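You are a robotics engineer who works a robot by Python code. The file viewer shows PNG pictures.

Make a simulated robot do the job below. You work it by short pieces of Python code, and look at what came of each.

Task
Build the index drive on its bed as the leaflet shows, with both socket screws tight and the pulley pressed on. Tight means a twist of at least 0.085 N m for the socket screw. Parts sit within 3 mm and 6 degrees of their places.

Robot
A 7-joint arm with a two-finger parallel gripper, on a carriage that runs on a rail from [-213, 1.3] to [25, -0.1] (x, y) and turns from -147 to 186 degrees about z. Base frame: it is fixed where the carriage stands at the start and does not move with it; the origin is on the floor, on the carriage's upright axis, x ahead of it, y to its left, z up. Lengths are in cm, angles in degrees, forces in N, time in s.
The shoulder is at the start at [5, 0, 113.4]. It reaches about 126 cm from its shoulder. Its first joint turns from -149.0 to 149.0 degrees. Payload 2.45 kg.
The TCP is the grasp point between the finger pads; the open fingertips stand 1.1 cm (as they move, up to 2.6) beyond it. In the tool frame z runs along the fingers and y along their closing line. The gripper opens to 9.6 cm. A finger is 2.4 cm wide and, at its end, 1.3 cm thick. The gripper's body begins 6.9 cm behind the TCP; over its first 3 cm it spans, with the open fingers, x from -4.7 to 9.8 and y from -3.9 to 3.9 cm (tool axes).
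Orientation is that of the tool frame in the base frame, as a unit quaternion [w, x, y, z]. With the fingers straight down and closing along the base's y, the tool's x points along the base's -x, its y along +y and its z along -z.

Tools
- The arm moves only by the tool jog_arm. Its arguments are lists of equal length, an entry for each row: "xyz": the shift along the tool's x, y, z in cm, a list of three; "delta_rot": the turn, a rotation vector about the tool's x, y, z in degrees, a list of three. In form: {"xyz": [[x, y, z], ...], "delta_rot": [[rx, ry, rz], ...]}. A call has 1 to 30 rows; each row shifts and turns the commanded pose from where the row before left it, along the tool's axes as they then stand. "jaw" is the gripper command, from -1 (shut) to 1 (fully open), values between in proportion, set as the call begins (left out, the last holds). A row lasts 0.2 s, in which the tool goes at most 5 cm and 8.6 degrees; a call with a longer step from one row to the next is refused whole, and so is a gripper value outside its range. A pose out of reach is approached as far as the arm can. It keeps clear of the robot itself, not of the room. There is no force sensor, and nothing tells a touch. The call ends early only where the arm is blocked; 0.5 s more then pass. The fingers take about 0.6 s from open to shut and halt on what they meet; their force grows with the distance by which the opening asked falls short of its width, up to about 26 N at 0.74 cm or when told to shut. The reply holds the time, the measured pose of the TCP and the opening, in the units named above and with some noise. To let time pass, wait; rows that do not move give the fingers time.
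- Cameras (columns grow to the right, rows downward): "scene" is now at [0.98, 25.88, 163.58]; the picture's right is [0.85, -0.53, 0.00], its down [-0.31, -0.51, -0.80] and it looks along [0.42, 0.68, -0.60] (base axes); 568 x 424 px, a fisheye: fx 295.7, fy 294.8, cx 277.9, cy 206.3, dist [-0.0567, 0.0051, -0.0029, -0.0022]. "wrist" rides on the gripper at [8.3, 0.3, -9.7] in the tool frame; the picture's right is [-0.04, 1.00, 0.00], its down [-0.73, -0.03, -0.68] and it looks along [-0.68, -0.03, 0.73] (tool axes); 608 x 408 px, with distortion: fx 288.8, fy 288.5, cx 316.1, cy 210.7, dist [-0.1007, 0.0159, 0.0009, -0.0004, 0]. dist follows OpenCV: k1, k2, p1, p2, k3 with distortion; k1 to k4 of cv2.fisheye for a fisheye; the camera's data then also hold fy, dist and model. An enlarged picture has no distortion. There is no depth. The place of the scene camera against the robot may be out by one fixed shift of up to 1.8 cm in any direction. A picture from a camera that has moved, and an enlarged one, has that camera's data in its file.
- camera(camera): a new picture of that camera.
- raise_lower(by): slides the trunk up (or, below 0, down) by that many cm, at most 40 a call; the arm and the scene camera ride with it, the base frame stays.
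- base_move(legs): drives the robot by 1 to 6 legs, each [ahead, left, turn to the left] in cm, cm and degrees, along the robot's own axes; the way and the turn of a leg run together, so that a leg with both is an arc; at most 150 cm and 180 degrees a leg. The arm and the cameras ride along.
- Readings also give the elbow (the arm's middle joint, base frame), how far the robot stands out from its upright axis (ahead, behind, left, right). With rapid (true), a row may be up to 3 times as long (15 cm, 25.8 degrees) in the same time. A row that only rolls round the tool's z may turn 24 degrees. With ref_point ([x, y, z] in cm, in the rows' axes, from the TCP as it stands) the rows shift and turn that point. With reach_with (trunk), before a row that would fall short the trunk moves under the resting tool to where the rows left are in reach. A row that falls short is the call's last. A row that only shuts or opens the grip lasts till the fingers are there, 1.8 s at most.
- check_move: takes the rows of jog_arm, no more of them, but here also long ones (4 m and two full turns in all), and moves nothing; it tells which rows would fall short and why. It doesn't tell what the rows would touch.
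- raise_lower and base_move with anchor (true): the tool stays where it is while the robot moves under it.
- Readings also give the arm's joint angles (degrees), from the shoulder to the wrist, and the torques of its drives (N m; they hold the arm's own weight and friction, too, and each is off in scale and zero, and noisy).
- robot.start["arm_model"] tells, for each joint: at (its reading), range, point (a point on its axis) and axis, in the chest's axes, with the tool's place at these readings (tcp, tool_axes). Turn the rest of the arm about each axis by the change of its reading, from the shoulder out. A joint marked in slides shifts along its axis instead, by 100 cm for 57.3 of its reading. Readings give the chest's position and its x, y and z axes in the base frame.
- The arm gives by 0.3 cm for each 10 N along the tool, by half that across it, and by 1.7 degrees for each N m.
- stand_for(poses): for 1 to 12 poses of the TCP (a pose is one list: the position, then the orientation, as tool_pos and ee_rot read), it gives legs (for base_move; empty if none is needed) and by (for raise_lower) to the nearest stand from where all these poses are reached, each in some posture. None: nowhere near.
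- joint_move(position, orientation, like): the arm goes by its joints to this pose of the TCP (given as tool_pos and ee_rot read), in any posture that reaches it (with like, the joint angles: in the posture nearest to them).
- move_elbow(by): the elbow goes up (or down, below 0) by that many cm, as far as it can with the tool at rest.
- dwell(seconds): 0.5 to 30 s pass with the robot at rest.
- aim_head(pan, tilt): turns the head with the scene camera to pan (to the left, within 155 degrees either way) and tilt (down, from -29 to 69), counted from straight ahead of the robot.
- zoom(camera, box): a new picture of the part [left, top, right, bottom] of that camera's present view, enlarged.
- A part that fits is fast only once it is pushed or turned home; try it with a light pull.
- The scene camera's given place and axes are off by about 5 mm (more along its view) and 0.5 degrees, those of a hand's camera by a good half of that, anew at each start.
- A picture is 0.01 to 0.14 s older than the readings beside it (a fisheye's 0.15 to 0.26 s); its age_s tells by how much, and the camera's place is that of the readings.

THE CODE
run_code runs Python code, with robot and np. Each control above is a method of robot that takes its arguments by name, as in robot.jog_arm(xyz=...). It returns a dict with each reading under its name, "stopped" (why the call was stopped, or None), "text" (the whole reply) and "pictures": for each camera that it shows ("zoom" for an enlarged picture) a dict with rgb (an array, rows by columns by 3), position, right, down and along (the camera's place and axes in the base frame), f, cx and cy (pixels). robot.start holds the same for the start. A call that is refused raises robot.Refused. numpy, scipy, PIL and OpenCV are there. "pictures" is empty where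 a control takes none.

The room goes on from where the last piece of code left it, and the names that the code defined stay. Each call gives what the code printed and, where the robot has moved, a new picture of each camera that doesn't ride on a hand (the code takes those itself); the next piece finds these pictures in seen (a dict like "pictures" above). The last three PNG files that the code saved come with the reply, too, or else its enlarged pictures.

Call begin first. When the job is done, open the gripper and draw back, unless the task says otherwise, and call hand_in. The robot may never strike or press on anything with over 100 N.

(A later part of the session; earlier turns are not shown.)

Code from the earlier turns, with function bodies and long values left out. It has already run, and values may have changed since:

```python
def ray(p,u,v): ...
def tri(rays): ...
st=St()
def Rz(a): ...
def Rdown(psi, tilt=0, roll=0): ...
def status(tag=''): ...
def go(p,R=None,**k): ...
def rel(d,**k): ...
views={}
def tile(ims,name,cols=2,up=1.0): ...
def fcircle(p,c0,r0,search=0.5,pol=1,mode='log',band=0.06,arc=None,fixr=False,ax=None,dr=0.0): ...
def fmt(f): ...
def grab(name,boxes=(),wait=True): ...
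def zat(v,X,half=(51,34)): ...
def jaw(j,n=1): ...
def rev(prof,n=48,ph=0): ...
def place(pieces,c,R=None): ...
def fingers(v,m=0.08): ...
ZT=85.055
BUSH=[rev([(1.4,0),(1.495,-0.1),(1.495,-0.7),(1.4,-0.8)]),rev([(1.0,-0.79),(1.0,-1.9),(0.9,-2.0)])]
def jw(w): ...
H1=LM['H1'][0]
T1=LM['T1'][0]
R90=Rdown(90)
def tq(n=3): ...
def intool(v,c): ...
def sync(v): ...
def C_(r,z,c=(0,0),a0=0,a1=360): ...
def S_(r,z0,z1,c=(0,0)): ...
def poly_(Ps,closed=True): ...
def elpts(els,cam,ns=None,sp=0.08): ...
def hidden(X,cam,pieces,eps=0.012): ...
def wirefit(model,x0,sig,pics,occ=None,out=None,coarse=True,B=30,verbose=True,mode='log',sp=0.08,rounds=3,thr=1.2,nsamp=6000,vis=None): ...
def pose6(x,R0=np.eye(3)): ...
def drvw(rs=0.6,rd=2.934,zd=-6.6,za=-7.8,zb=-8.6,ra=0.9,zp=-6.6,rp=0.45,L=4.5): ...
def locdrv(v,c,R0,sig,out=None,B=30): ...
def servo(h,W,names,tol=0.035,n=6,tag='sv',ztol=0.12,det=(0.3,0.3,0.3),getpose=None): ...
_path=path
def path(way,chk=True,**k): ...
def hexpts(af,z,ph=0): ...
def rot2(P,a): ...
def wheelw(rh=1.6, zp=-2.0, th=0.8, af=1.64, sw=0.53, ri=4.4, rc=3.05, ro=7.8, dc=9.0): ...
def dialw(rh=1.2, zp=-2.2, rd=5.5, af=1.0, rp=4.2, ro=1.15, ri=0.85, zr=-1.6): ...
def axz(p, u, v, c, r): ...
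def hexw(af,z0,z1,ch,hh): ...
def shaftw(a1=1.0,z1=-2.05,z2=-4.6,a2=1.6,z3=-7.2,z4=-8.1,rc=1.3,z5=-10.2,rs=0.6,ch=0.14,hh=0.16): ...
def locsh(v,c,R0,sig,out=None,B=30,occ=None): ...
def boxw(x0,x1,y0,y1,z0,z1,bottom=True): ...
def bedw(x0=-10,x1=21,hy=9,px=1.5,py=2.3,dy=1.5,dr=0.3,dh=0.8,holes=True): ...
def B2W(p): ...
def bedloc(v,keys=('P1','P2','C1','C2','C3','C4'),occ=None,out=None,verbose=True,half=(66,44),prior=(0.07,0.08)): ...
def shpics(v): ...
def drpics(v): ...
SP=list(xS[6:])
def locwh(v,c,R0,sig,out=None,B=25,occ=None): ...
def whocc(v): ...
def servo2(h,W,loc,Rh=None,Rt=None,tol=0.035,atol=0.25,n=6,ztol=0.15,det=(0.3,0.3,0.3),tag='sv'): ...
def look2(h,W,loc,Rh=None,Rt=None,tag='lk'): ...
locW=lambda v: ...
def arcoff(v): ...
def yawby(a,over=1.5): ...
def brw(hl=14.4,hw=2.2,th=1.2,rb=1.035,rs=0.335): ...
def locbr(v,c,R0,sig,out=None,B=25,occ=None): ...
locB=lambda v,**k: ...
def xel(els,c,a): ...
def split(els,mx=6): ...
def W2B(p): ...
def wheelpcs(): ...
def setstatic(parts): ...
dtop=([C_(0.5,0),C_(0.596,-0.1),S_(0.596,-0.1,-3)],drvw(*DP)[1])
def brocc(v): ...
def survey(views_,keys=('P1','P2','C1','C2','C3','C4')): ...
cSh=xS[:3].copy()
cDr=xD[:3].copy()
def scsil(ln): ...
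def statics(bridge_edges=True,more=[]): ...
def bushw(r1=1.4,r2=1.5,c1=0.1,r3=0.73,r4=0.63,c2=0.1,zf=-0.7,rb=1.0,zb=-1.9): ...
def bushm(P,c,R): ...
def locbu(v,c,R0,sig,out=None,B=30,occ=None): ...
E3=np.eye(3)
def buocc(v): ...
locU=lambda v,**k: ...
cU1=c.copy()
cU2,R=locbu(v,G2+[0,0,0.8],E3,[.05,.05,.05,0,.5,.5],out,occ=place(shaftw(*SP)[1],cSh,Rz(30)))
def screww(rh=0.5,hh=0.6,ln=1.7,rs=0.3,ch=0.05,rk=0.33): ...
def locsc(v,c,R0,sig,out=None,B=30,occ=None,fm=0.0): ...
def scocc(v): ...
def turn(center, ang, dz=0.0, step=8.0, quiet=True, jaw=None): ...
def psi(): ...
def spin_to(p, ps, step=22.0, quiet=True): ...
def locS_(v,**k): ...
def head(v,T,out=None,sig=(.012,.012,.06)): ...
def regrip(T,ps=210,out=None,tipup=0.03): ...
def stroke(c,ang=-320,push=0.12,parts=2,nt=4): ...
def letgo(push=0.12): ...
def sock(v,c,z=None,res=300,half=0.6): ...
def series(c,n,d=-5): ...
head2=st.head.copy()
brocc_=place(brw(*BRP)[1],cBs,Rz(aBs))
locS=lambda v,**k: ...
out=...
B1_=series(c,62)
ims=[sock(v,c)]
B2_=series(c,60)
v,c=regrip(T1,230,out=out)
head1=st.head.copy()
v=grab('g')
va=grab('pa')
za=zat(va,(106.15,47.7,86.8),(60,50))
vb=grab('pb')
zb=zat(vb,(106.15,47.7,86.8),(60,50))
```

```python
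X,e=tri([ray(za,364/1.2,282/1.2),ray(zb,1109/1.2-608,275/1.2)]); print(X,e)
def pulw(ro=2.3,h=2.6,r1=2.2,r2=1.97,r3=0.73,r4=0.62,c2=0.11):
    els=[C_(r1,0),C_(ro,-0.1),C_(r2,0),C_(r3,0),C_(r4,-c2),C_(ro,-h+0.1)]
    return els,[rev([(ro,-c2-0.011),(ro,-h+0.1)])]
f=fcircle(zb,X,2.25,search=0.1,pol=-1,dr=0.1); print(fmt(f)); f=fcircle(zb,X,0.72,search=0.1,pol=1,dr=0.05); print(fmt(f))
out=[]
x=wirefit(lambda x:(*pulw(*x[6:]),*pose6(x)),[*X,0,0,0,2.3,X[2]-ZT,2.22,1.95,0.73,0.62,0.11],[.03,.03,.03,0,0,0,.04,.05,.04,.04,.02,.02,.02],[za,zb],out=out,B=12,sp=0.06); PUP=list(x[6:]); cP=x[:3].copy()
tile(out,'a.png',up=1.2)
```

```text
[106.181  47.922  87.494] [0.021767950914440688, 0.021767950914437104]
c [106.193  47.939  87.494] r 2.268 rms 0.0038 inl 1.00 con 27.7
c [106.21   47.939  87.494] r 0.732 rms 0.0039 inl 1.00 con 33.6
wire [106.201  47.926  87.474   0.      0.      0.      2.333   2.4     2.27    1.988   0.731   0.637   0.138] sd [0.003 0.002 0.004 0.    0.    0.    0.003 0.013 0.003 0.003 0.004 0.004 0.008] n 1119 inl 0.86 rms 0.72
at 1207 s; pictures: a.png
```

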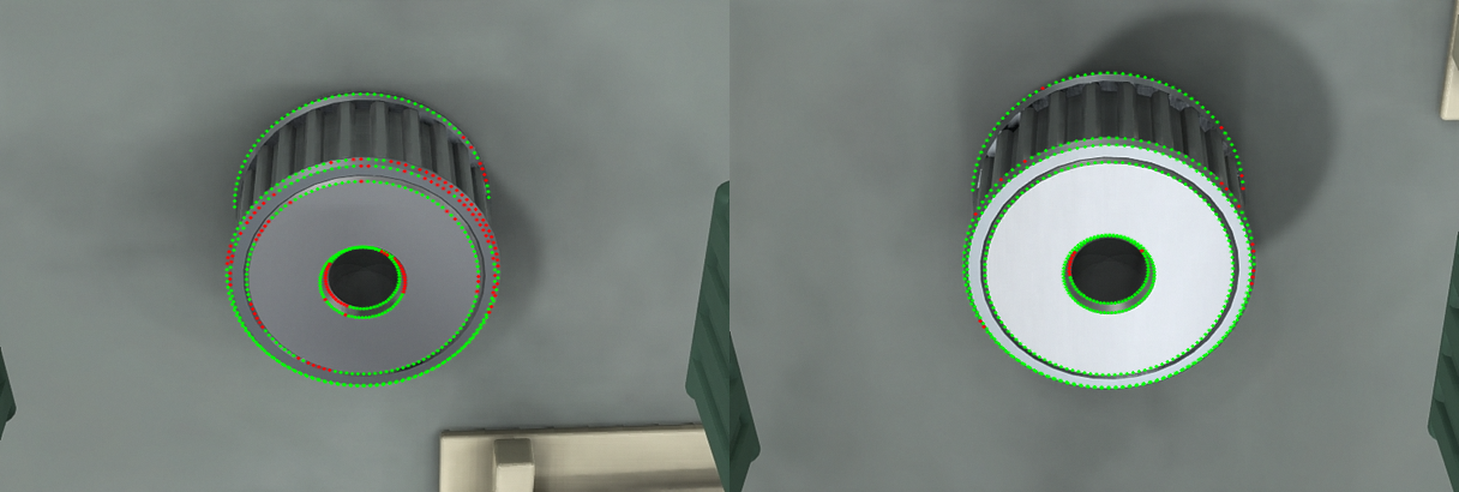

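```python
cP[2]=87.455
def locpu(v,c,R0,sig,out=None,B=25,occ=None):
    c=np.array(c); d=np.linalg.norm(c-v['full']['position']); h=max(51,min(125,3.3*290/d*1.35))
    z=zat(v,c-R0@[0,0,0.7],(h,h*0.67))
    x=wirefit(lambda x:(*pulw(*PUP),*pose6(x,R0)),[*c,0,0,0],sig,[z],occ=[fingers(v,0.0)+(occ or [])],out=out,sp=0.06,B=B)
    c,R=pose6(x,R0); print('  in tool',intool(v,c),'axis',v['tR'].T@R[:,2]); return c,R
path([((cP[0],cP[1],97),R90),((cP[0],cP[1],91.5),R90)],jaw=jw(6.0),step=2)
v=grab('g'); sync(v); out=[]; c,R=locpu(v,cP,E3,[.15,.15,.03,0,0,0],out)
go(c+[0,0,0.33],R90,step=0.4,jaw=jw(5.7))
v=grab('g'); sync(v); c,R=locpu(v,c,E3,[.1,.1,.05,0,0,0],out)
assert abs(intool(v,c)[1])<0.25
print(jaw(jw(5.0)),jaw(-1))
v=grab('g'); c,R=locpu(v,c,E3,[.1,.1,.04,0,0,0],out); hP=intool(v,c); RhP=v['tR'].T@R
rel((0,0,2),step=0.5,quiet=True); rel((0,0,12.5),step=3,quiet=True)
Rw=RhP.T; hPb=hP+RhP@np.array([0,0,-2.4])
path([(cDr+[0,0,3]-Rw@hPb,Rw),(cDr+[0,0,1.2]-Rw@hPb,Rw)],step=2.5)
scw=lambda c:(([],screww()[1]),c,0)
statics(more=[(([],BUSH),cU1,0),(([],BUSH),cU2,0),scw(head1),scw(head2)])
def puocc(v): return place([rev([(2.45,0.1),(2.45,-2.5)],24)],v['tp']+v['tR']@hP,v['tR']@RhP)
KP_=[(-7.5,0,6.2),(6,0,6.2),(17.5,0,6.2),'C3']
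locP=lambda v,**k: bedloc(v,keys=KP_,occ=puocc,**{'verbose':False,**k})
v=grab('g'); locP(v,verbose=True); sync(v)
c,R=locpu(v,v['tp']+v['tR']@hP,v['tR']@RhP,[.05,.05,.03,0,.7,.7],out)
tile(out[1:]+[v['full']],'a.png')
```

```text
t 1210.5 p [106.1   47.87  91.37] err [-0.101 -0.056 -0.13 ] aerr [-0.16  0.16 -0.32] grip 5.94 q [-31.9, 85.2, 12.9, 12.9, 0.0, -85.3, -57.7] tq [-1.5, 29.56, -5.24, -1.04, 0.12, 0.24, 0.22] 
wire [106.106  47.916  87.461   0.      0.      0.   ] sd [0.002 0.005 0.009 0.    0.    0.   ] n 555 inl 0.83 rms 0.72
  in tool [-0.081 -0.034  3.932] axis [ 0.002  0.002 -1.   ]
 t 1213.4 p [106.19  47.95  87.8 ] err [0.084 0.034 0.009] aerr [-0.08  0.08  0.16] grip 5.75 q [-31.9, 83.0, 13.0, 13.0, 0.0, -83.1, -58.2] tq [-1.62, 30.08, -6.61, -2.32, 0.04, 0.28, 0.24] 
wire [106.225  47.909  87.463   0.      0.      0.   ] sd [0.002 0.006 0.007 0.    0.    0.   ] n 555 inl 0.87 rms 0.72
  in tool [ 0.051 -0.019  0.347] axis [ 0.     0.002 -1.   ]
5.0 4.64
wire [106.183  47.904  87.466   0.      0.      0.   ] sd [0.002 0.006 0.007 0.    0.    0.   ] n 549 inl 0.86 rms 0.72
  in tool [0.045 0.018 0.365] axis [ 0.  0. -1.]
 t 1223.7 p [ 50.67  52.87 100.69] err [-0.167  0.255 -0.13 ] aerr [-0.05 -0.09 -0.  ] grip 4.64 q [-67.9, 91.8, 3.2, 3.2, 0.0, -91.9, -22.2] tq [-0.75, 19.01, -0.62, 1.87, 0.03, 0.33, 0.11] 
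bedloc [(-7.5, 0, 6.2), (6, 0, 6.2), (17.5, 0, 6.2), 'C3'] vs read [ 0.006 -0.076  0.033  0.035  0.025  0.046] vs cmd [-0.178  0.163 -0.017] [ 0.03 -0.    0.04] sd [0.009 0.005 0.006] inl 1.00
wire [ 50.642  52.716 100.463   0.     -0.147  -0.03 ] sd [0.002 0.006 0.008 0.    0.104 0.125] n 549 inl 0.88 rms 0.70
  in tool [0.062 0.017 0.34 ] axis [-0.002  0.001 -1.   ]
at 1224 s; pictures: scene, a.png
```

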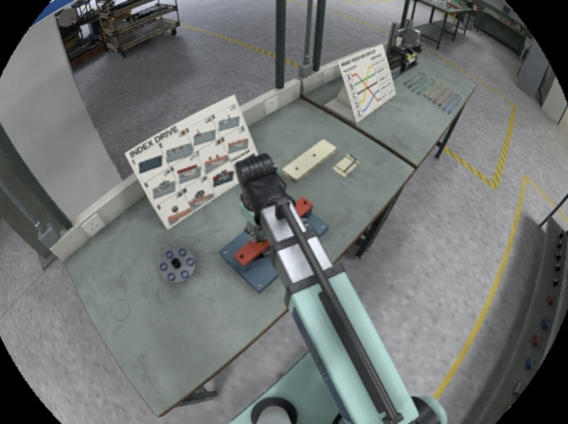

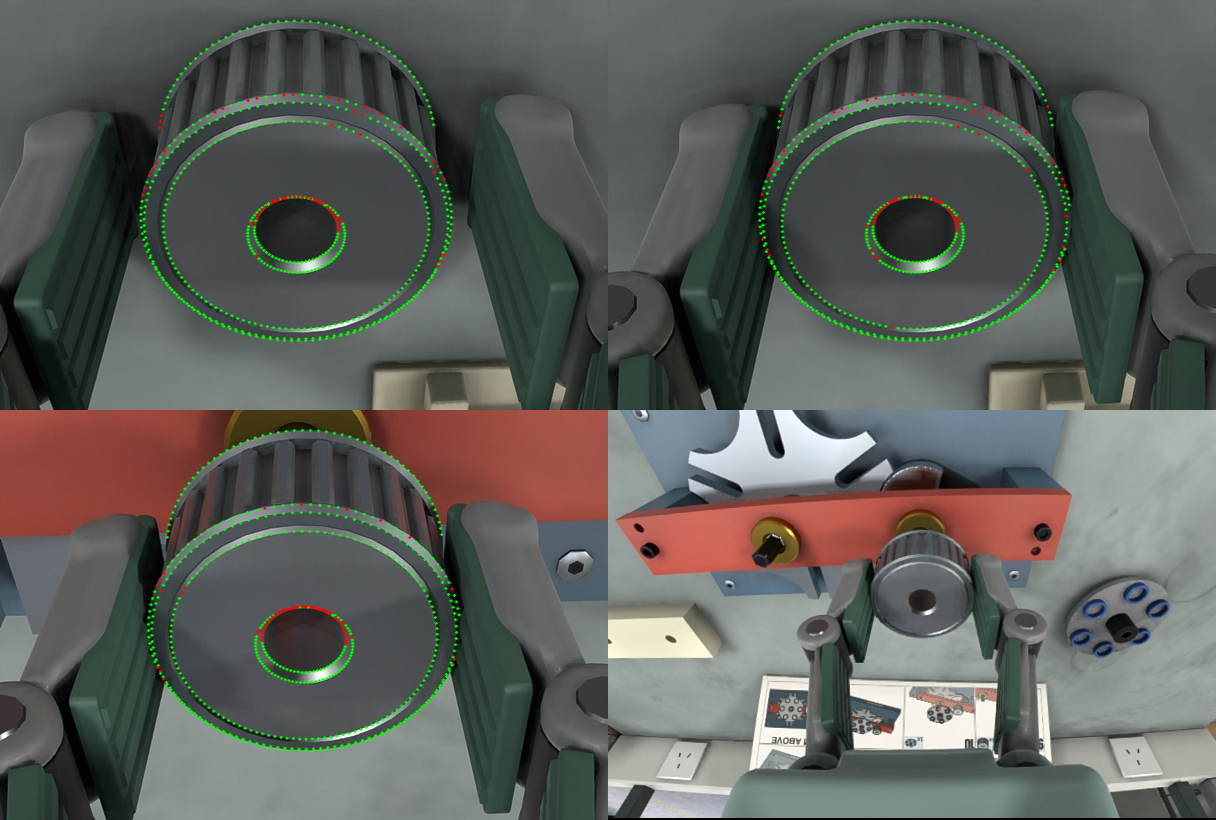

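```python
hP=(hP+intool(v,c))/2; hPb=hP+RhP@np.array([0,0,-2.4])
rel((0.15,3.5,0.5),step=1,quiet=True)
v=grab('g'); locP(v,verbose=True); sync(v); out=[]
xD=wirefit(lambda x:(*dtop,*pose6(x)),[50.81,52.585,96.856,180,0,0],[.04,.04,.01,0,0,0],[zat(v,(50.8,52.6,95.8),(55,45))],occ=[fingers(v)+puocc(v)+place(BUSH,cU1)],out=out,B=15,sp=0.05)
cDr=xD[:3].copy(); print(cDr-H1)
go(cDr+[0,0,0.6]-Rw@hPb,Rw,step=0.7)
v,e,ea=servo2(hPb,cDr+[0,0,0.3],locP,RhP,E3,tol=0.03,atol=(0.35,0.35,5),n=8)
tile(out+[v['full']],'a.png')
```

```text
bedloc [(-7.5, 0, 6.2), (6, 0, 6.2), (17.5, 0, 6.2), 'C3'] vs read [-0.012 -0.026 -0.047 -0.001  0.02   0.047] vs cmd [-0.027 -0.01   0.001] [-0.02  0.02  0.02] sd [0.008 0.005 0.005] inl 0.99
wire [ 50.799  52.581  96.86  180.      0.      0.   ] sd [0.002 0.004 0.01  0.    0.    0.   ] n 226 inl 0.79 rms 0.61
[ 0.013 -0.076  9.406]
 t 1227.7 p [ 50.96  52.66 100.24] err [0.144 0.025 0.028] aerr [-0.05 -0.09 -0.  ] grip 4.64 q [-67.7, 91.2, 3.2, 3.2, 0.0, -91.3, -22.4] tq [-1.44, 19.24, -0.74, 2.45, 0.06, 0.16, 0.26] 
 servo err [-0.004  0.026 -0.332] ang [-0.   -0.01 -0.05] sd [0.009 0.005 0.006]
 servo err [-0.03   0.005 -0.018] ang [-0.   -0.01 -0.04] sd [0.008 0.005 0.006]
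at 1230 s; pictures: scene, a.png
```

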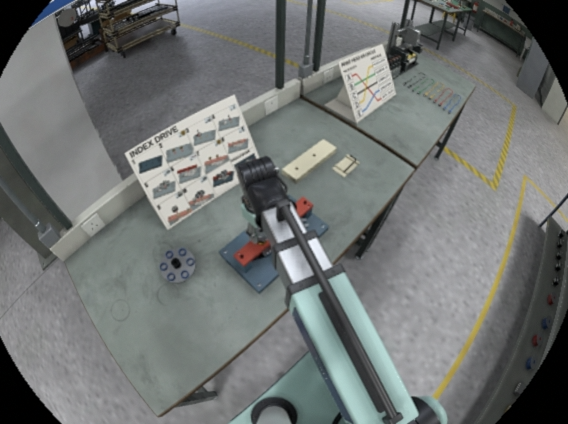

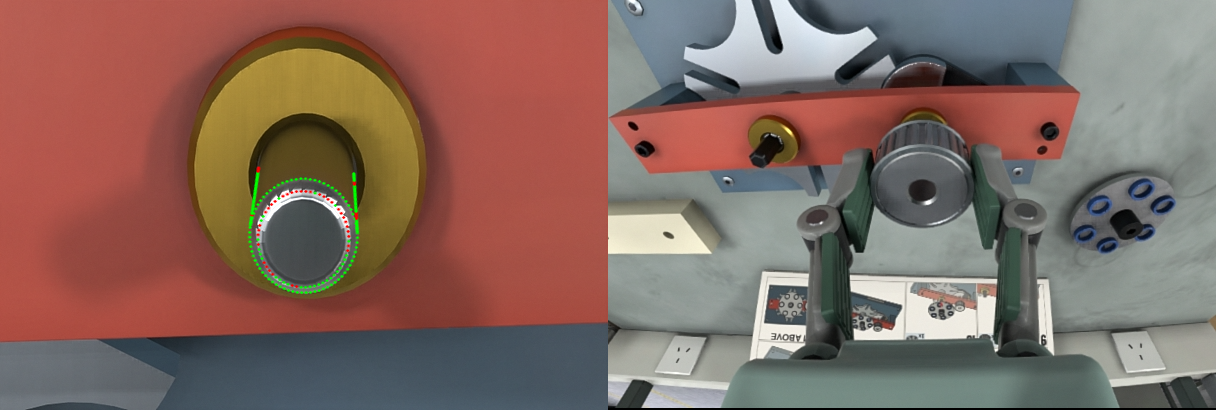

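```python
t0_=tq(4); print(t0_); zc=st.cp[2]
for k in range(7):
    rel((0,0,-0.45),step=0.09,quiet=True); t=tq(3)
    v=grab('g'); locP(v); out=[]; c,R=locpu(v,v['tp']+v['tR']@hP,v['tR']@RhP,[.03,.03,.15,0,.5,.5],out); hP=intool(v,c)
    F=(t0_[1]-t[1])/0.57; print(k,'F %.1f'%F,'defl %.2f'%(v['tp'][2]-st.cp[2]),'depth %.2f'%(cDr[2]-(c[2]-2.4)),'xy',(c-cDr)[:2],'tq',t)
    if F>16 or cDr[2]-(c[2]-2.4)>2.3: break
tile(out+[v['full']],'a.png')
```

```text
[-1.448 19.155 -1.272  2.43   0.068  0.148  0.205]
wire [50.836 52.574 99.182  0.    -0.17  -0.027] sd [0.002 0.006 0.008 0.    0.104 0.123] n 549 inl 0.89 rms 0.71
  in tool [0.065 0.018 0.336] axis [-0.003  0.001 -1.   ]
0 F -0.1 defl 0.04 depth 0.08 xy [ 0.037 -0.007] tq [-1.567 19.213 -1.2    2.1    0.037  0.19   0.237]
wire [50.819 52.577 98.734  0.    -0.157 -0.019] sd [0.002 0.006 0.008 0.    0.105 0.122] n 549 inl 0.88 rms 0.70
  in tool [0.065 0.017 0.338] axis [-0.002  0.001 -1.   ]
1 F -0.3 defl 0.04 depth 0.53 xy [ 0.02  -0.004] tq [-1.5   19.353 -1.813  1.34   0.043  0.143  0.18 ]
wire [50.783 52.556 98.268  0.    -0.178 -0.02 ] sd [0.002 0.006 0.008 0.    0.104 0.122] n 549 inl 0.88 rms 0.70
  in tool [0.069 0.02  0.333] axis [-0.003  0.001 -1.   ]
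2 F 0.1 defl 0.02 depth 0.99 xy [-0.016 -0.026] tq [-1.537 19.083 -2.247  1.087  0.04   0.23   0.217]
wire [50.792 52.568 97.812  0.    -0.153  0.006] sd [0.002 0.006 0.008 0.    0.104 0.123] n 549 inl 0.87 rms 0.70
  in tool [0.065 0.016 0.336] axis [-0.002  0.    -1.   ]
3 F -0.6 defl 0.02 depth 1.45 xy [-0.007 -0.013] tq [-1.323 19.51  -2.71   1.357  0.057  0.113  0.277]
wire [50.793 52.569 97.343  0.    -0.153 -0.024] sd [0.003 0.006 0.008 0.    0.104 0.124] n 549 inl 0.87 rms 0.71
  in tool [0.065 0.019 0.337] axis [-0.002  0.001 -1.   ]
4 F 0.3 defl 0.00 depth 1.92 xy [-0.006 -0.012] tq [-1.273 18.957 -3.27   1.033  0.077  0.187  0.24 ]
wire [50.803 52.572 96.942  0.    -0.146 -0.052] sd [0.002 0.006 0.008 0.    0.103 0.124] n 549 inl 0.91 rms 0.69
  in tool [0.064 0.018 0.338] axis [-0.002  0.001 -1.   ]
5 F 0.2 defl 0.05 depth 2.32 xy [ 0.004 -0.01 ] tq [-1.14  19.033 -2.703  0.19   0.06   0.14   0.19 ]
at 1253 s; pictures: scene, a.png
```

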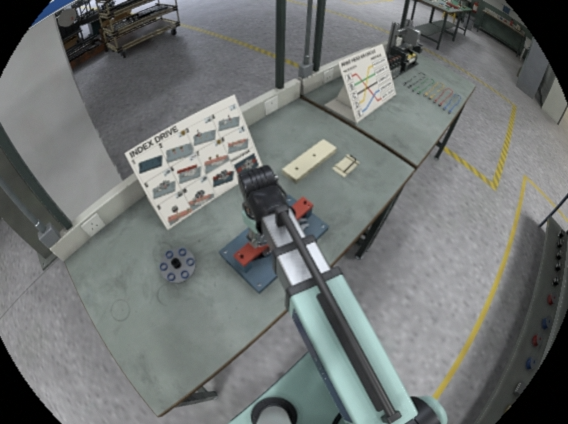

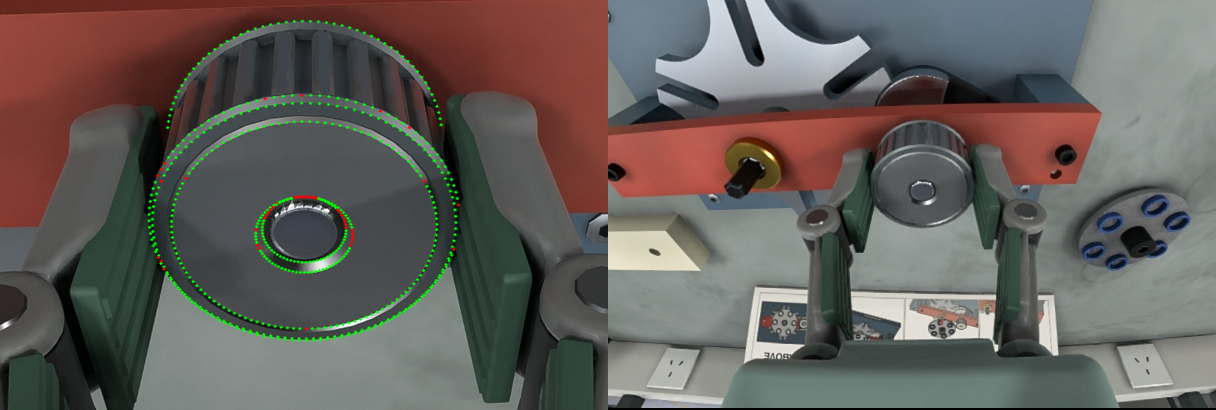

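```python
status()
for k in range(5):
    rel((0,0,-0.2),step=0.1,quiet=True); t=tq(3)
    v=grab('g'); locP(v); out=[]; c,R=locpu(v,v['tp']+v['tR']@hP,v['tR']@RhP,[.03,.03,.15,0,.5,.5],out); hP=intool(v,c)
    F=(t0_[1]-t[1])/0.57; print(k,'F %.1f'%F,'defl %.2f'%(v['tp'][2]-st.cp[2]),'depth %.3f'%(cDr[2]-(c[2]-2.4)),'xy',(c-cDr)[:2],'tq',t)
    if F>22: break
tile(out+[v['full']],'a.png')
```

```text
t 1252.6 p [50.75 52.64 97.4 ] err [-0.097  0.01   0.17 ] aerr [-0.05 -0.1  -0.05] grip 4.64 q [-67.7, 88.3, 3.2, 3.2, 0.0, -88.4, -22.4] tq [-1.64, 19.18, -3.03, 1.14, 0.07, 0.11, 0.28] 
wire [50.797 52.573 96.942  0.    -0.17  -0.037] sd [0.002 0.006 0.008 0.    0.102 0.124] n 549 inl 0.90 rms 0.69
  in tool [0.064 0.018 0.336] axis [-0.003  0.001 -1.   ]
0 F 6.3 defl 0.25 depth 2.318 xy [-0.002 -0.008] tq [-1.427 15.577 -3.143 -0.147  0.077  0.117  0.217]
wire [50.792 52.571 96.944  0.    -0.185 -0.092] sd [0.002 0.006 0.008 0.    0.102 0.125] n 549 inl 0.89 rms 0.71
  in tool [0.063 0.021 0.333] axis [-0.003  0.002 -1.   ]
1 F 10.6 defl 0.45 depth 2.315 xy [-0.007 -0.01 ] tq [-1.047 13.127 -3.147  0.677  0.133  0.147  0.18 ]
wire [50.815 52.559 96.942  0.    -0.271  0.009] sd [0.002 0.006 0.008 0.    0.103 0.124] n 549 inl 0.91 rms 0.71
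  in tool [0.054 0.017 0.301] axis [-0.004  0.    -1.   ]
2 F 15.5 defl 0.61 depth 2.318 xy [ 0.016 -0.022] tq [-0.223 10.337 -3.643 -0.16  -0.323 -0.093  0.267]
wire [50.813 52.564 96.945  0.    -0.195 -0.035] sd [0.002 0.006 0.008 0.    0.102 0.126] n 536 inl 0.90 rms 0.73
  in tool [0.041 0.018 0.   ] axis [-0.003  0.001 -1.   ]
3 F 13.2 defl 0.52 depth 2.315 xy [ 0.014 -0.017] tq [-1.077 11.657 -3.047  0.513  0.117  0.1    0.243]
wire [50.809 52.563 96.945  0.    -0.268  0.035] sd [0.003 0.006 0.008 0.    0.103 0.13 ] n 522 inl 0.91 rms 0.73
  in tool [ 0.036  0.017 -0.15 ] axis [-0.004 -0.    -1.   ]
4 F 13.5 defl 0.56 depth 2.315 xy [ 0.01  -0.018] tq [-1.29  11.453 -3.453  0.137  0.127  0.117  0.27 ]
at 1266 s; pictures: scene, a.png
```

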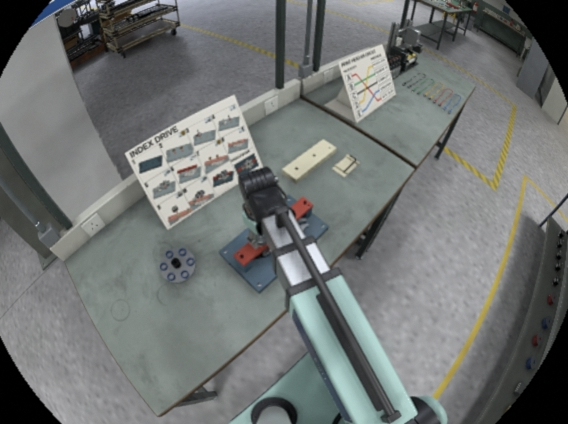

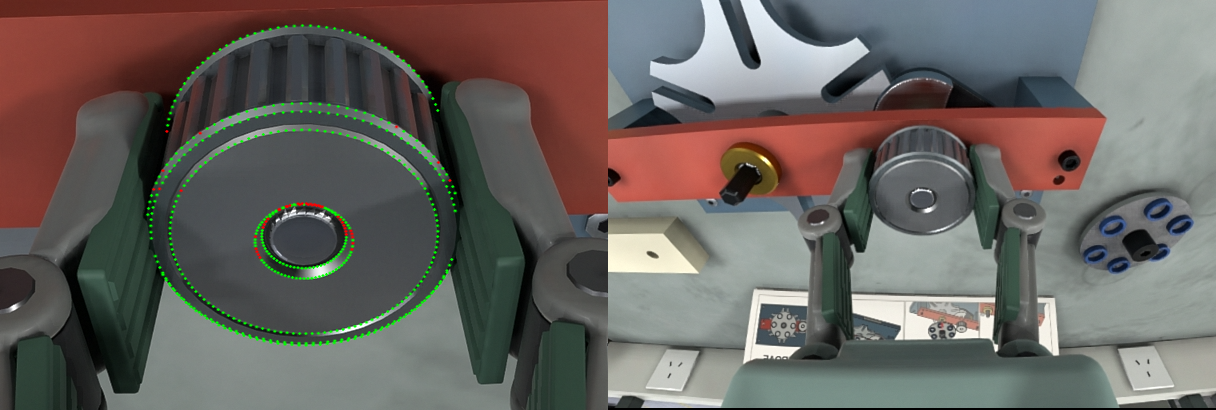

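```python
zb0=zat(v,(50.8,52.58,96.9),(51,34)); zd0=zat(v,(50.8,49.8,89.5),(51,34))
rel((0,0,0.56),step=0.1,quiet=True); t=tq(3); print('neutral',t)
rel((0,0,0.5),step=0.1,quiet=True); t=tq(4); print('pull',t,'F %.1f'%((t0_[1]-t[1])/0.57))
v=grab('g'); locP(v); out=[]; c,R=locpu(v,v['tp']+v['tR']@hP,v['tR']@RhP,[.03,.03,.15,0,.5,.5],out); hP=intool(v,c)
print('defl %.2f'%(v['tp'][2]-st.cp[2]),'pulley top',c)
zb1=zat(v,c,(51,34)); zd1=zat(v,(50.8,49.8,89.5),(51,34))
tile([zb0,zb1,zd0,zd1],'a.png')
```

```text
neutral [-1.56  18.783 -3.523 -0.227  0.013  0.117  0.237]
pull [-1.485 21.402 -3.582  0.105  0.002  0.198  0.213] F -3.9
wire [50.818 52.62  97.289  0.    -0.244  0.034] sd [0.003 0.006 0.008 0.    0.103 0.128] n 521 inl 0.90 rms 0.71
  in tool [ 0.035  0.015 -0.148] axis [-0.004 -0.    -1.   ]
defl -0.15 pulley top [50.818 52.62  97.289]
at 1273 s; pictures: scene, a.png
```

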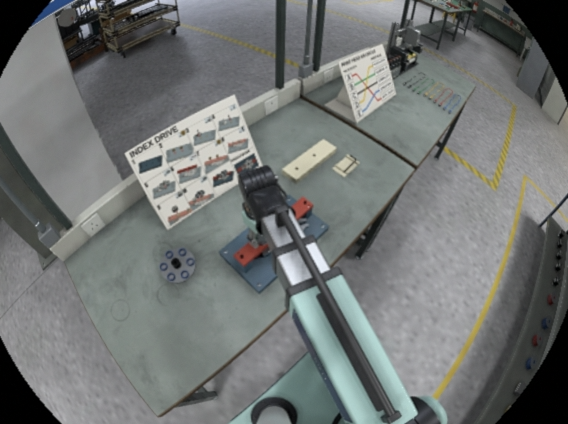

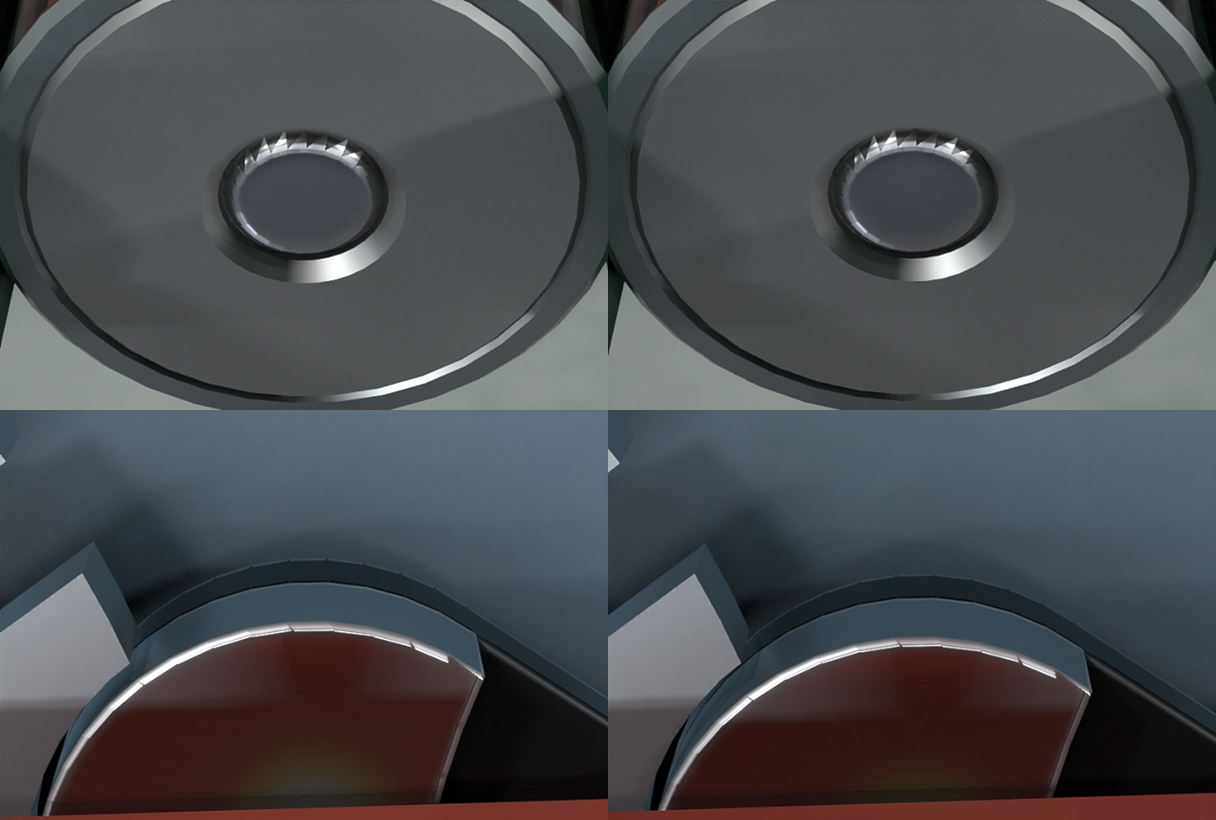

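```python
rel((0,0,-0.6),step=0.1,quiet=True); print(tq(3))
v=grab('g'); locP(v); out=[]; c,R=locpu(v,v['tp']+v['tR']@hP,v['tR']@RhP,[.03,.03,.1,0,.5,.5],out); print('defl %.2f'%(v['tp'][2]-st.cp[2]),'pulley top',c); cPs=c.copy()
jaw(jw(5.2)); jaw(jw(6.2)); v=grab('g'); sync(v); rel((0,0,3.6),step=0.5,quiet=True)
statics(more=[(([],BUSH),cU1,0),(([],BUSH),cU2,0),scw(head1),scw(head2),(([],[rev([(2.4,0.05),(2.4,-2.45)],24)]),cPs,0)])
locQ=lambda v,**k: bedloc(v,keys=KP_,**{'verbose':False,**k})
jaw(-1)
go((cPs[0],cPs[1],cPs[2]+2.55+0.5),R90,step=0.3)
v=grab('g'); locQ(v,verbose=True); sync(v); out=[]; c,R=locpu(v,cPs,E3,[.02,.02,.05,0,0,0],out); print(c)
tile(out+[v['full']],'a.png')
```

```text
[-0.6   16.95  -3.687 -0.29  -0.33   0.02   0.24 ]
wire [50.797 52.567 96.945  0.    -0.237  0.014] sd [0.003 0.006 0.008 0.    0.104 0.131] n 522 inl 0.89 rms 0.73
  in tool [ 0.035  0.018 -0.149] axis [-0.004 -0.    -1.   ]
defl 0.11 pulley top [50.797 52.567 96.945]
 t 1282.2 p [50.87 52.77 99.98] err [ 0.073  0.203 -0.015] aerr [0.08 0.08 0.16] grip 0.0 q [-67.6, 91.0, 3.1, 3.1, 0.1, -90.9, -22.5] tq [-1.3, 18.11, -1.38, 1.18, 0.04, 0.24, 0.18] 
bedloc [(-7.5, 0, 6.2), (6, 0, 6.2), (17.5, 0, 6.2), 'C3'] vs read [-0.039 -0.032 -0.053  0.054  0.023  0.046] vs cmd [-0.06  -0.055 -0.024] [0.15 0.07 0.24] sd [0.008 0.003 0.005] inl 0.99
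wire [50.774 52.554 97.003  0.     0.     0.   ] sd [0.003 0.007 0.017 0.    0.    0.   ] n 268 inl 0.82 rms 0.75
  in tool [-0.034 -0.041  2.968] axis [-0.003  0.001 -1.   ]
[50.774 52.554 97.003]
at 1283 s; pictures: scene, a.png
```

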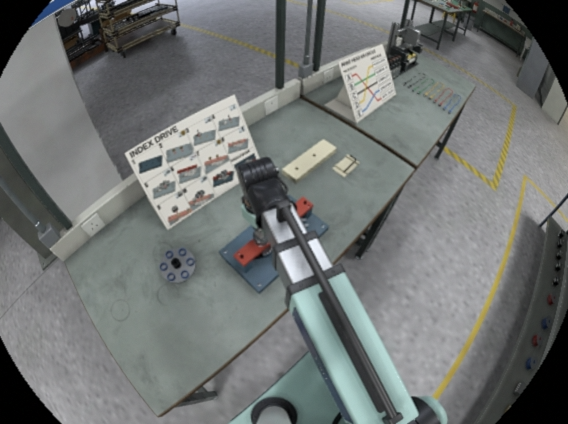

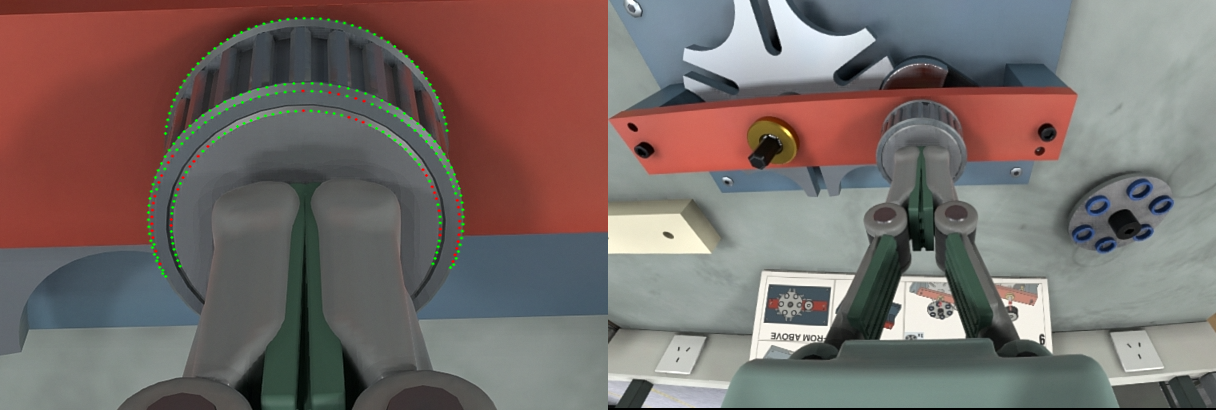

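```python
t0_=tq(4); print(t0_)
rel((0,0,-0.5),step=0.1,quiet=True)
for k in range(5):
    r=_path([(st.cp+[0,0,-0.28],None)],step=0.1,quiet=True); t=tq(3)
    v=grab('g'); locQ(v)
    F=(t0_[1]-t[1])/0.57; print(k,'F %.1f'%F,'defl %.2f'%(v['tp'][2]-st.cp[2]),'tcp',v['tp'],'tq',t,'grip',st.last['grip_width'])
    if F>32 or v['tp'][2]-st.cp[2]>1.2: break
d=v['tp'][2]-st.cp[2]
_path([(st.cp+[0,0,d+0.4],None)],step=0.15,quiet=True); rel((0,0,3),step=1,quiet=True); jaw(jw(7.5))
v=grab('g'); locQ(v); sync(v); out=[]; c,R=locpu(v,cPs,E3,[.03,.03,.05,0,.5,.5],out); print(c,R[:,2])
tile(out+[v['full']],'a.png')
```

```text
[-1.445 18.317 -0.84   2.228  0.113  0.205  0.247]
0 F 2.2 defl 0.15 tcp [50.801 52.568 99.34 ] tq [-0.857 17.083 -1.91   1.203  0.083  0.123  0.24 ] grip 0.0
1 F 9.6 defl 0.43 tcp [50.799 52.562 99.339] tq [-1.017 12.87  -2.35   0.673  0.017  0.033  0.227] grip 0.0
2 F 18.0 defl 0.70 tcp [50.794 52.55  99.335] tq [-1.383  8.033 -2.983  0.453  0.087 -0.053  0.2  ] grip 0.0
3 F 24.8 defl 0.98 tcp [50.785 52.541 99.331] tq [-0.95   4.21  -2.803 -0.12   0.123 -0.12   0.253] grip 0.0
4 F 29.9 defl 1.26 tcp [50.78  52.534 99.331] tq [-1.35   1.247 -3.663 -0.407  0.147 -0.163  0.263] grip 0.0
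wire [50.77  52.569 96.959  0.    -0.19   0.112] sd [0.002 0.005 0.011 0.    0.108 0.143] n 555 inl 0.89 rms 0.76
  in tool [-0.029  0.04   5.831] axis [-0.002 -0.004 -1.   ]
[50.77  52.569 96.959] [0.002 0.003 1.   ]
at 1305 s; pictures: scene, a.png
```

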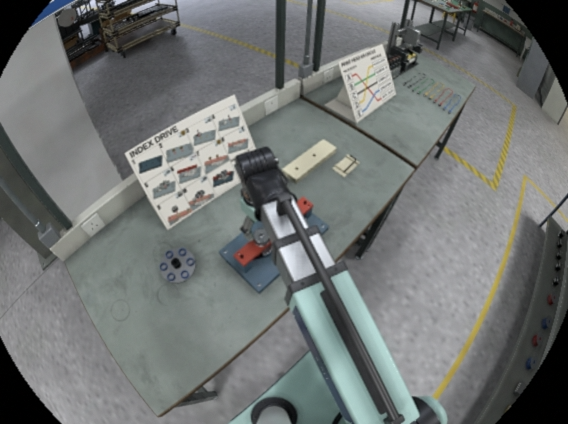

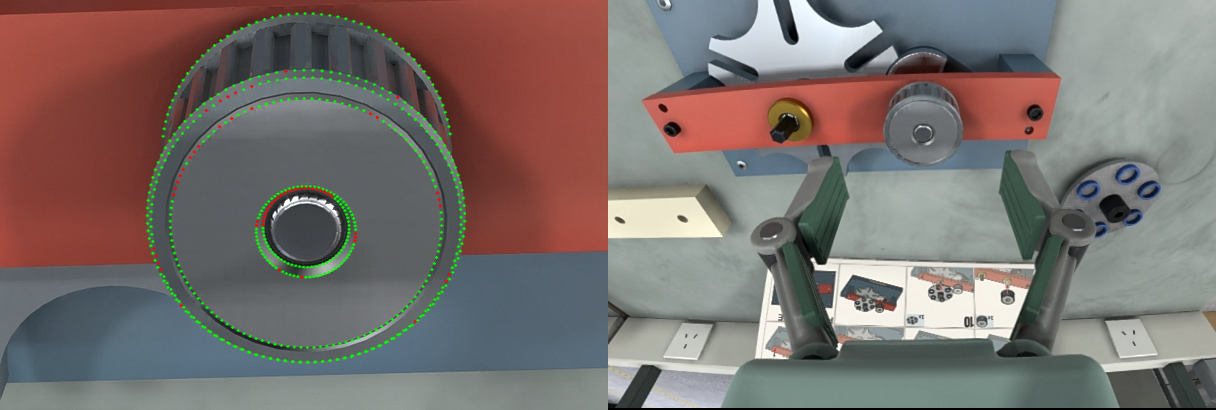

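```python
cPs=c.copy()
rel((0,0,1.5),quiet=True); jaw(1)
KA=[(-7.5,0,6.2),(17.5,0,6.2),'C1','C2','C3','C4']
vs=[];ps=[]
for i,way in enumerate([[((60,47.5,103.5),Rdown(88))],[((62,53,104.5),Rdown(0)),((60,57,103.5),Rdown(-75))]]):
    path(way); v=grab('b%d'%i); bedloc(v,KA); sync(v); vs.append(v); ps.append(zat(v,cSh-[0,0,1],(51,34)))
o2=[]
xS=wirefit(lambda x:(*shaftw(*SP),*pose6(x)),[*cSh,29.5,0,0],[.05,.05,.02,2,.1,.1],ps,occ=[fingers(v)+brocc_+place(BUSH,cU2) for v in vs],out=o2,B=15,sp=0.04)
cSh=xS[:3].copy(); aSh=xS[3]
cL=np.array([28.29,67.77,88.655]); R59=Rdown(59)
path([((52,58,105),Rdown(0)),((cL[0],cL[1],104),R59),((cL[0],cL[1],95),R59)],jaw=jw(4.6))
v=grab('g'); sync(v); zl=[zat(v,cL-[0,0,1.5],(150,105)),zat(v,cL,(51,34))]; out=[]
x=wirefit(lambda x:(*dialw(*x[6:]),*pose6(x)),[*cL,-1.6,0,0,1.393,-2.3,6.0,1.06,4.5,1.25,0.95,-1.6],[.1,.1,.01,.5,0,0,.01,.15,.05,.03,.005,.01,.01,.06],zl,occ=[fingers(v)]*2,out=out,sp=0.08,B=20); xL=x
tile(o2+out,'a.png')
```

```text
t 1307.5 p [ 59.94  47.52 103.42] err [-0.06  0.02 -0.08] aerr [0.17 0.32 0.22] grip 9.58 q [-57.1, 94.4, 3.1, 3.1, 0.3, -94.4, -31.0] tq [-1.54, 18.15, 0.63, 3.43, -0.01, 0.24, 0.17] 
bedloc [(-7.5, 0, 6.2), (17.5, 0, 6.2), 'C1', 'C2', 'C3', 'C4'] vs read [-0.048  0.035 -0.015 -0.035 -0.034 -0.062] vs cmd [-0.129  0.04  -0.157] [-0.02  0.1   0.2 ] sd [0.009 0.004 0.004] inl 0.99
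 t 1313.5 p [ 60.05  56.97 103.64] err [ 0.05 -0.03  0.14] aerr [-0.18  0.14 -0.14] grip 9.58 q [-61.5, 94.1, 5.5, 5.5, 0.0, -94.2, 136.8] tq [-1.6, 21.65, 0.28, 3.78, 0.06, 0.18, 0.33] 
bedloc [(-7.5, 0, 6.2), (17.5, 0, 6.2), 'C1', 'C2', 'C4'] vs read [0.068 0.003 0.049 0.041 0.023 0.019] vs cmd [ 0.116 -0.097  0.148] [-0.08  0.13 -0.23] sd [0.009 0.004 0.003] inl 0.98
wire [59.844 52.553 96.439 29.695 -0.008  0.016] sd [0.002 0.002 0.003 0.214 0.098 0.075] n 642 inl 0.83 rms 0.64
 t 1319.1 p [28.31 67.74 95.03] err [ 0.02 -0.03  0.03] aerr [ 0.23 -0.4  -0.08] grip 4.56 q [-90.8, 86.6, 6.3, 6.3, -0.3, -86.5, 31.9] tq [-1.04, 21.88, -3.56, -0.1, 0.15, 0.31, 0.21] 
wire [28.306 67.76  88.655 -1.471  0.     0.     1.393 -2.244  5.996  1.05   4.501  1.245  0.943 -1.574] sd [0.003 0.004 0.009 0.027 0.    0.    0.002 0.026 0.007 0.006 0.003 0.002 0.002 0.006] n 1585 inl 0.96 rms 0.45
at 1320 s; pictures: scene, a.png
```

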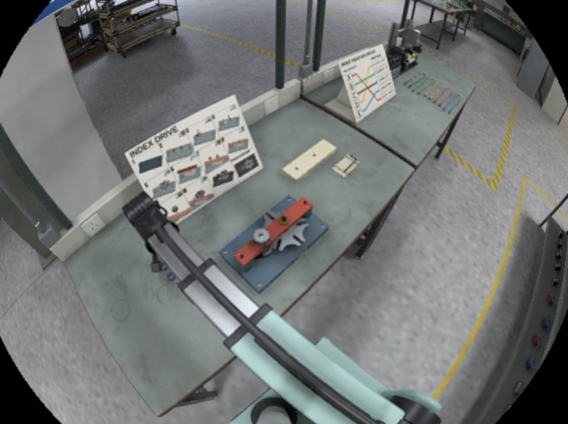

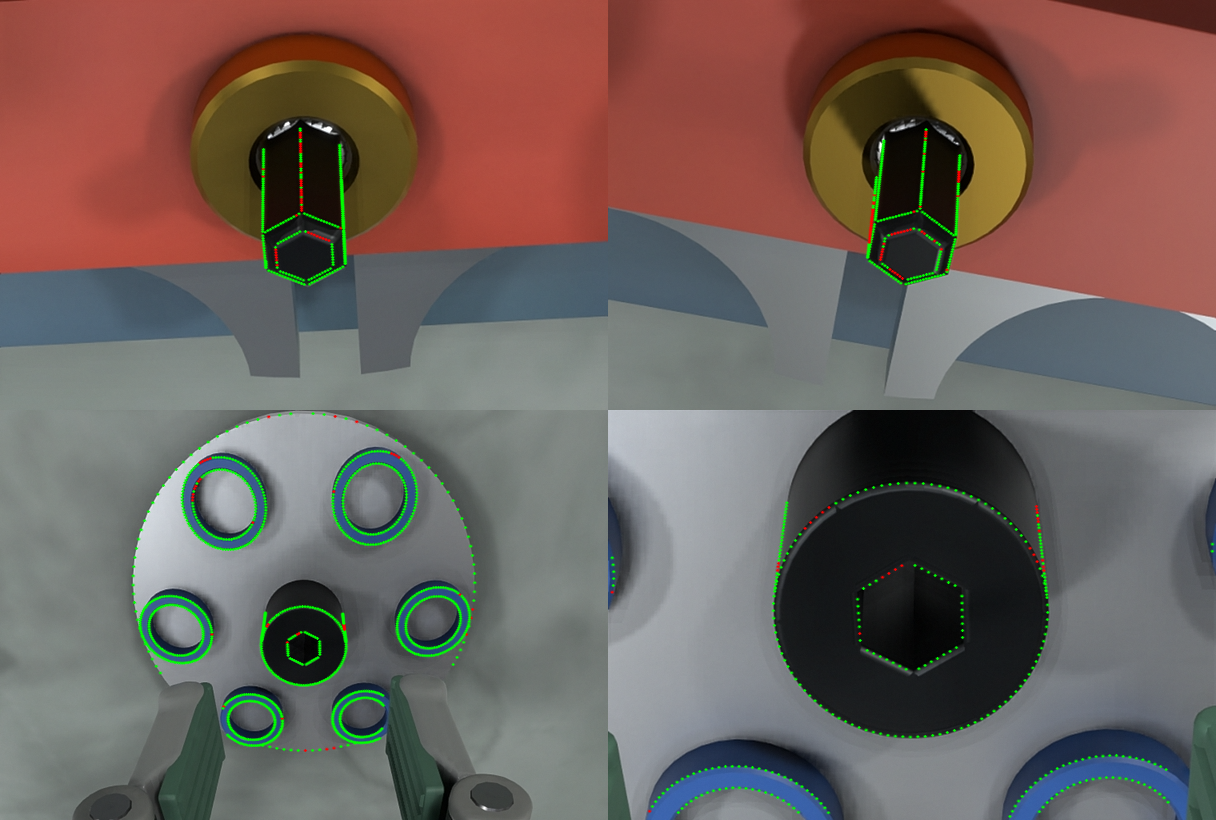

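```python
LP=[1.393,-2.22,6.0,1.05,4.5,1.245,0.943,-1.585]
def locdl(v,c,R0,sig,out=None,B=25,occ=None):
    c=np.array(c); t=lambda x,y,z: c+v['tR']@np.array([x,y,z])
    zs_=[zat(v,t(0,0,0.3),(62,48)),zat(v,t(2.0,3.0,1.8),(85,85)),zat(v,t(2.0,-3.0,1.8),(85,85))]
    x=wirefit(lambda x:(*dialw(*LP),*pose6(x,R0)),[*c,0,0,0],sig,zs_,occ=[fingers(v,0.1)+(occ or [])]*3,out=out,sp=0.08,B=B)
    c,R=pose6(x,R0); print('  in tool',intool(v,c),'axis',v['tR'].T@R[:,2],'yaw',np.degrees(np.arctan2(R[1,0],R[0,0])).round(2)); return c,R
c=xL[:3].copy(); R=Rz(xL[3])
go(c+[0,0,1.2],R59,step=0.5,jaw=jw(3.8))
v=grab('g'); sync(v); out=[]; c,R=locdl(v,c,R,[.1,.1,.06,.3,0,0],out)
assert abs(intool(v,c)[1])<0.2 and abs(intool(v,c)[0])<0.25
print(jaw(jw(3.2)),jaw(-1))
rel((0,0,1.5),step=0.3,quiet=True); h=intool(views['g'],c)*[1,0,1]
v=grab('g'); sync(v); out=[]; c,R=locdl(v,v['tp']+v['tR']@h,R,[.06,.06,.06,.5,1,1],out); hL=intool(v,c); RhL=v['tR'].T@R
RLt=Rz(aSh); Rw=RLt@RhL.T; hLb=hL+RhL@np.array([0,0,-3.6])
path([((st.cp[0],st.cp[1],104.5),None)],step=2)
path([((cSh[0],cSh[1],104.5),Rw),(cSh+[0,0,1.3]-Rw@hLb,Rw)],step=2,astep=4)
def dlocc(v): return place([rev([(6.1,-1.5),(6.1,-3.65)],32),rev([(1.5,0.05),(1.5,-1.5)],24)],v['tp']+v['tR']@hL,v['tR']@RhL)
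KL=[(-7.5,0,6.2),(18.5,0,6.2),'C3','C2',(10,-9,0)]
locL=lambda v,**k: bedloc(v,keys=KL,occ=dlocc,**{'verbose':False,**k})
v=grab('g'); locL(v,verbose=True); sync(v); out=[]
c,R=locdl(v,v['tp']+v['tR']@hL,v['tR']@RhL,[.05,.05,.04,.5,.7,.7],out); hL=intool(v,c); RhL=v['tR'].T@R; hLb=hL+RhL@np.array([0,0,-3.6])
tile(out+[v['full']],'a.png')
```

```text
t 1322.2 p [28.32 67.87 89.84] err [ 0.014  0.11  -0.015] aerr [-0.16  0.04 -0.08] grip 3.86 q [-90.7, 82.3, 6.5, 6.5, 0.1, -82.4, 31.8] tq [-1.65, 22.34, -6.66, -2.49, 0.05, 0.21, 0.2] 
wire [28.308 67.738 88.745 -0.021  0.     0.   ] sd [0.002 0.002 0.004 0.02  0.    0.   ] n 1472 inl 0.94 rms 0.46
  in tool [ 0.071 -0.044  1.078] axis [ 0.002 -0.    -1.   ] yaw -1.49
3.17 2.53
wire [28.29  67.78  90.099  0.306  0.025 -0.18 ] sd [0.002 0.002 0.004 0.022 0.063 0.055] n 1214 inl 0.97 rms 0.42
  in tool [0.07  0.018 1.095] axis [ 0.004  0.003 -1.   ] yaw -1.19
 t 1327.7 p [ 28.3   67.86 104.39] err [-0.044  0.028 -0.11 ] aerr [-0.06 -0.04 -0.09] grip 2.53 q [-90.6, 94.7, 6.4, 6.4, 0.1, -94.8, 31.7] tq [-1.34, 24.03, 2.17, 4.32, 0.07, 0.1, 0.29] 
 t 1332.3 p [ 59.95  52.71 102.49] err [0.084 0.082 0.057] aerr [-0.17  0.08  0.11] grip 2.53 q [-59.8, 93.2, 4.4, 4.4, 0.1, -93.7, -30.1] tq [-1.73, 21.49, 0.14, 2.98, 0.01, 0.29, 0.19] 
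bedloc [(-7.5, 0, 6.2), (18.5, 0, 6.2), 'C3'] vs read [-0.052  0.009  0.05   0.044  0.001  0.008] vs cmd [ 0.016  0.099 -0.025] [-0.12  0.2   0.11] sd [0.013 0.005 0.006] inl 0.96
wire [ 59.858  52.651 101.316   0.021  -0.01    0.045] sd [0.002 0.002 0.004 0.022 0.067 0.048] n 1212 inl 0.98 rms 0.38
  in tool [0.068 0.017 1.093] axis [ 0.004  0.002 -1.   ] yaw 29.83
at 1333 s; pictures: scene, a.png
```

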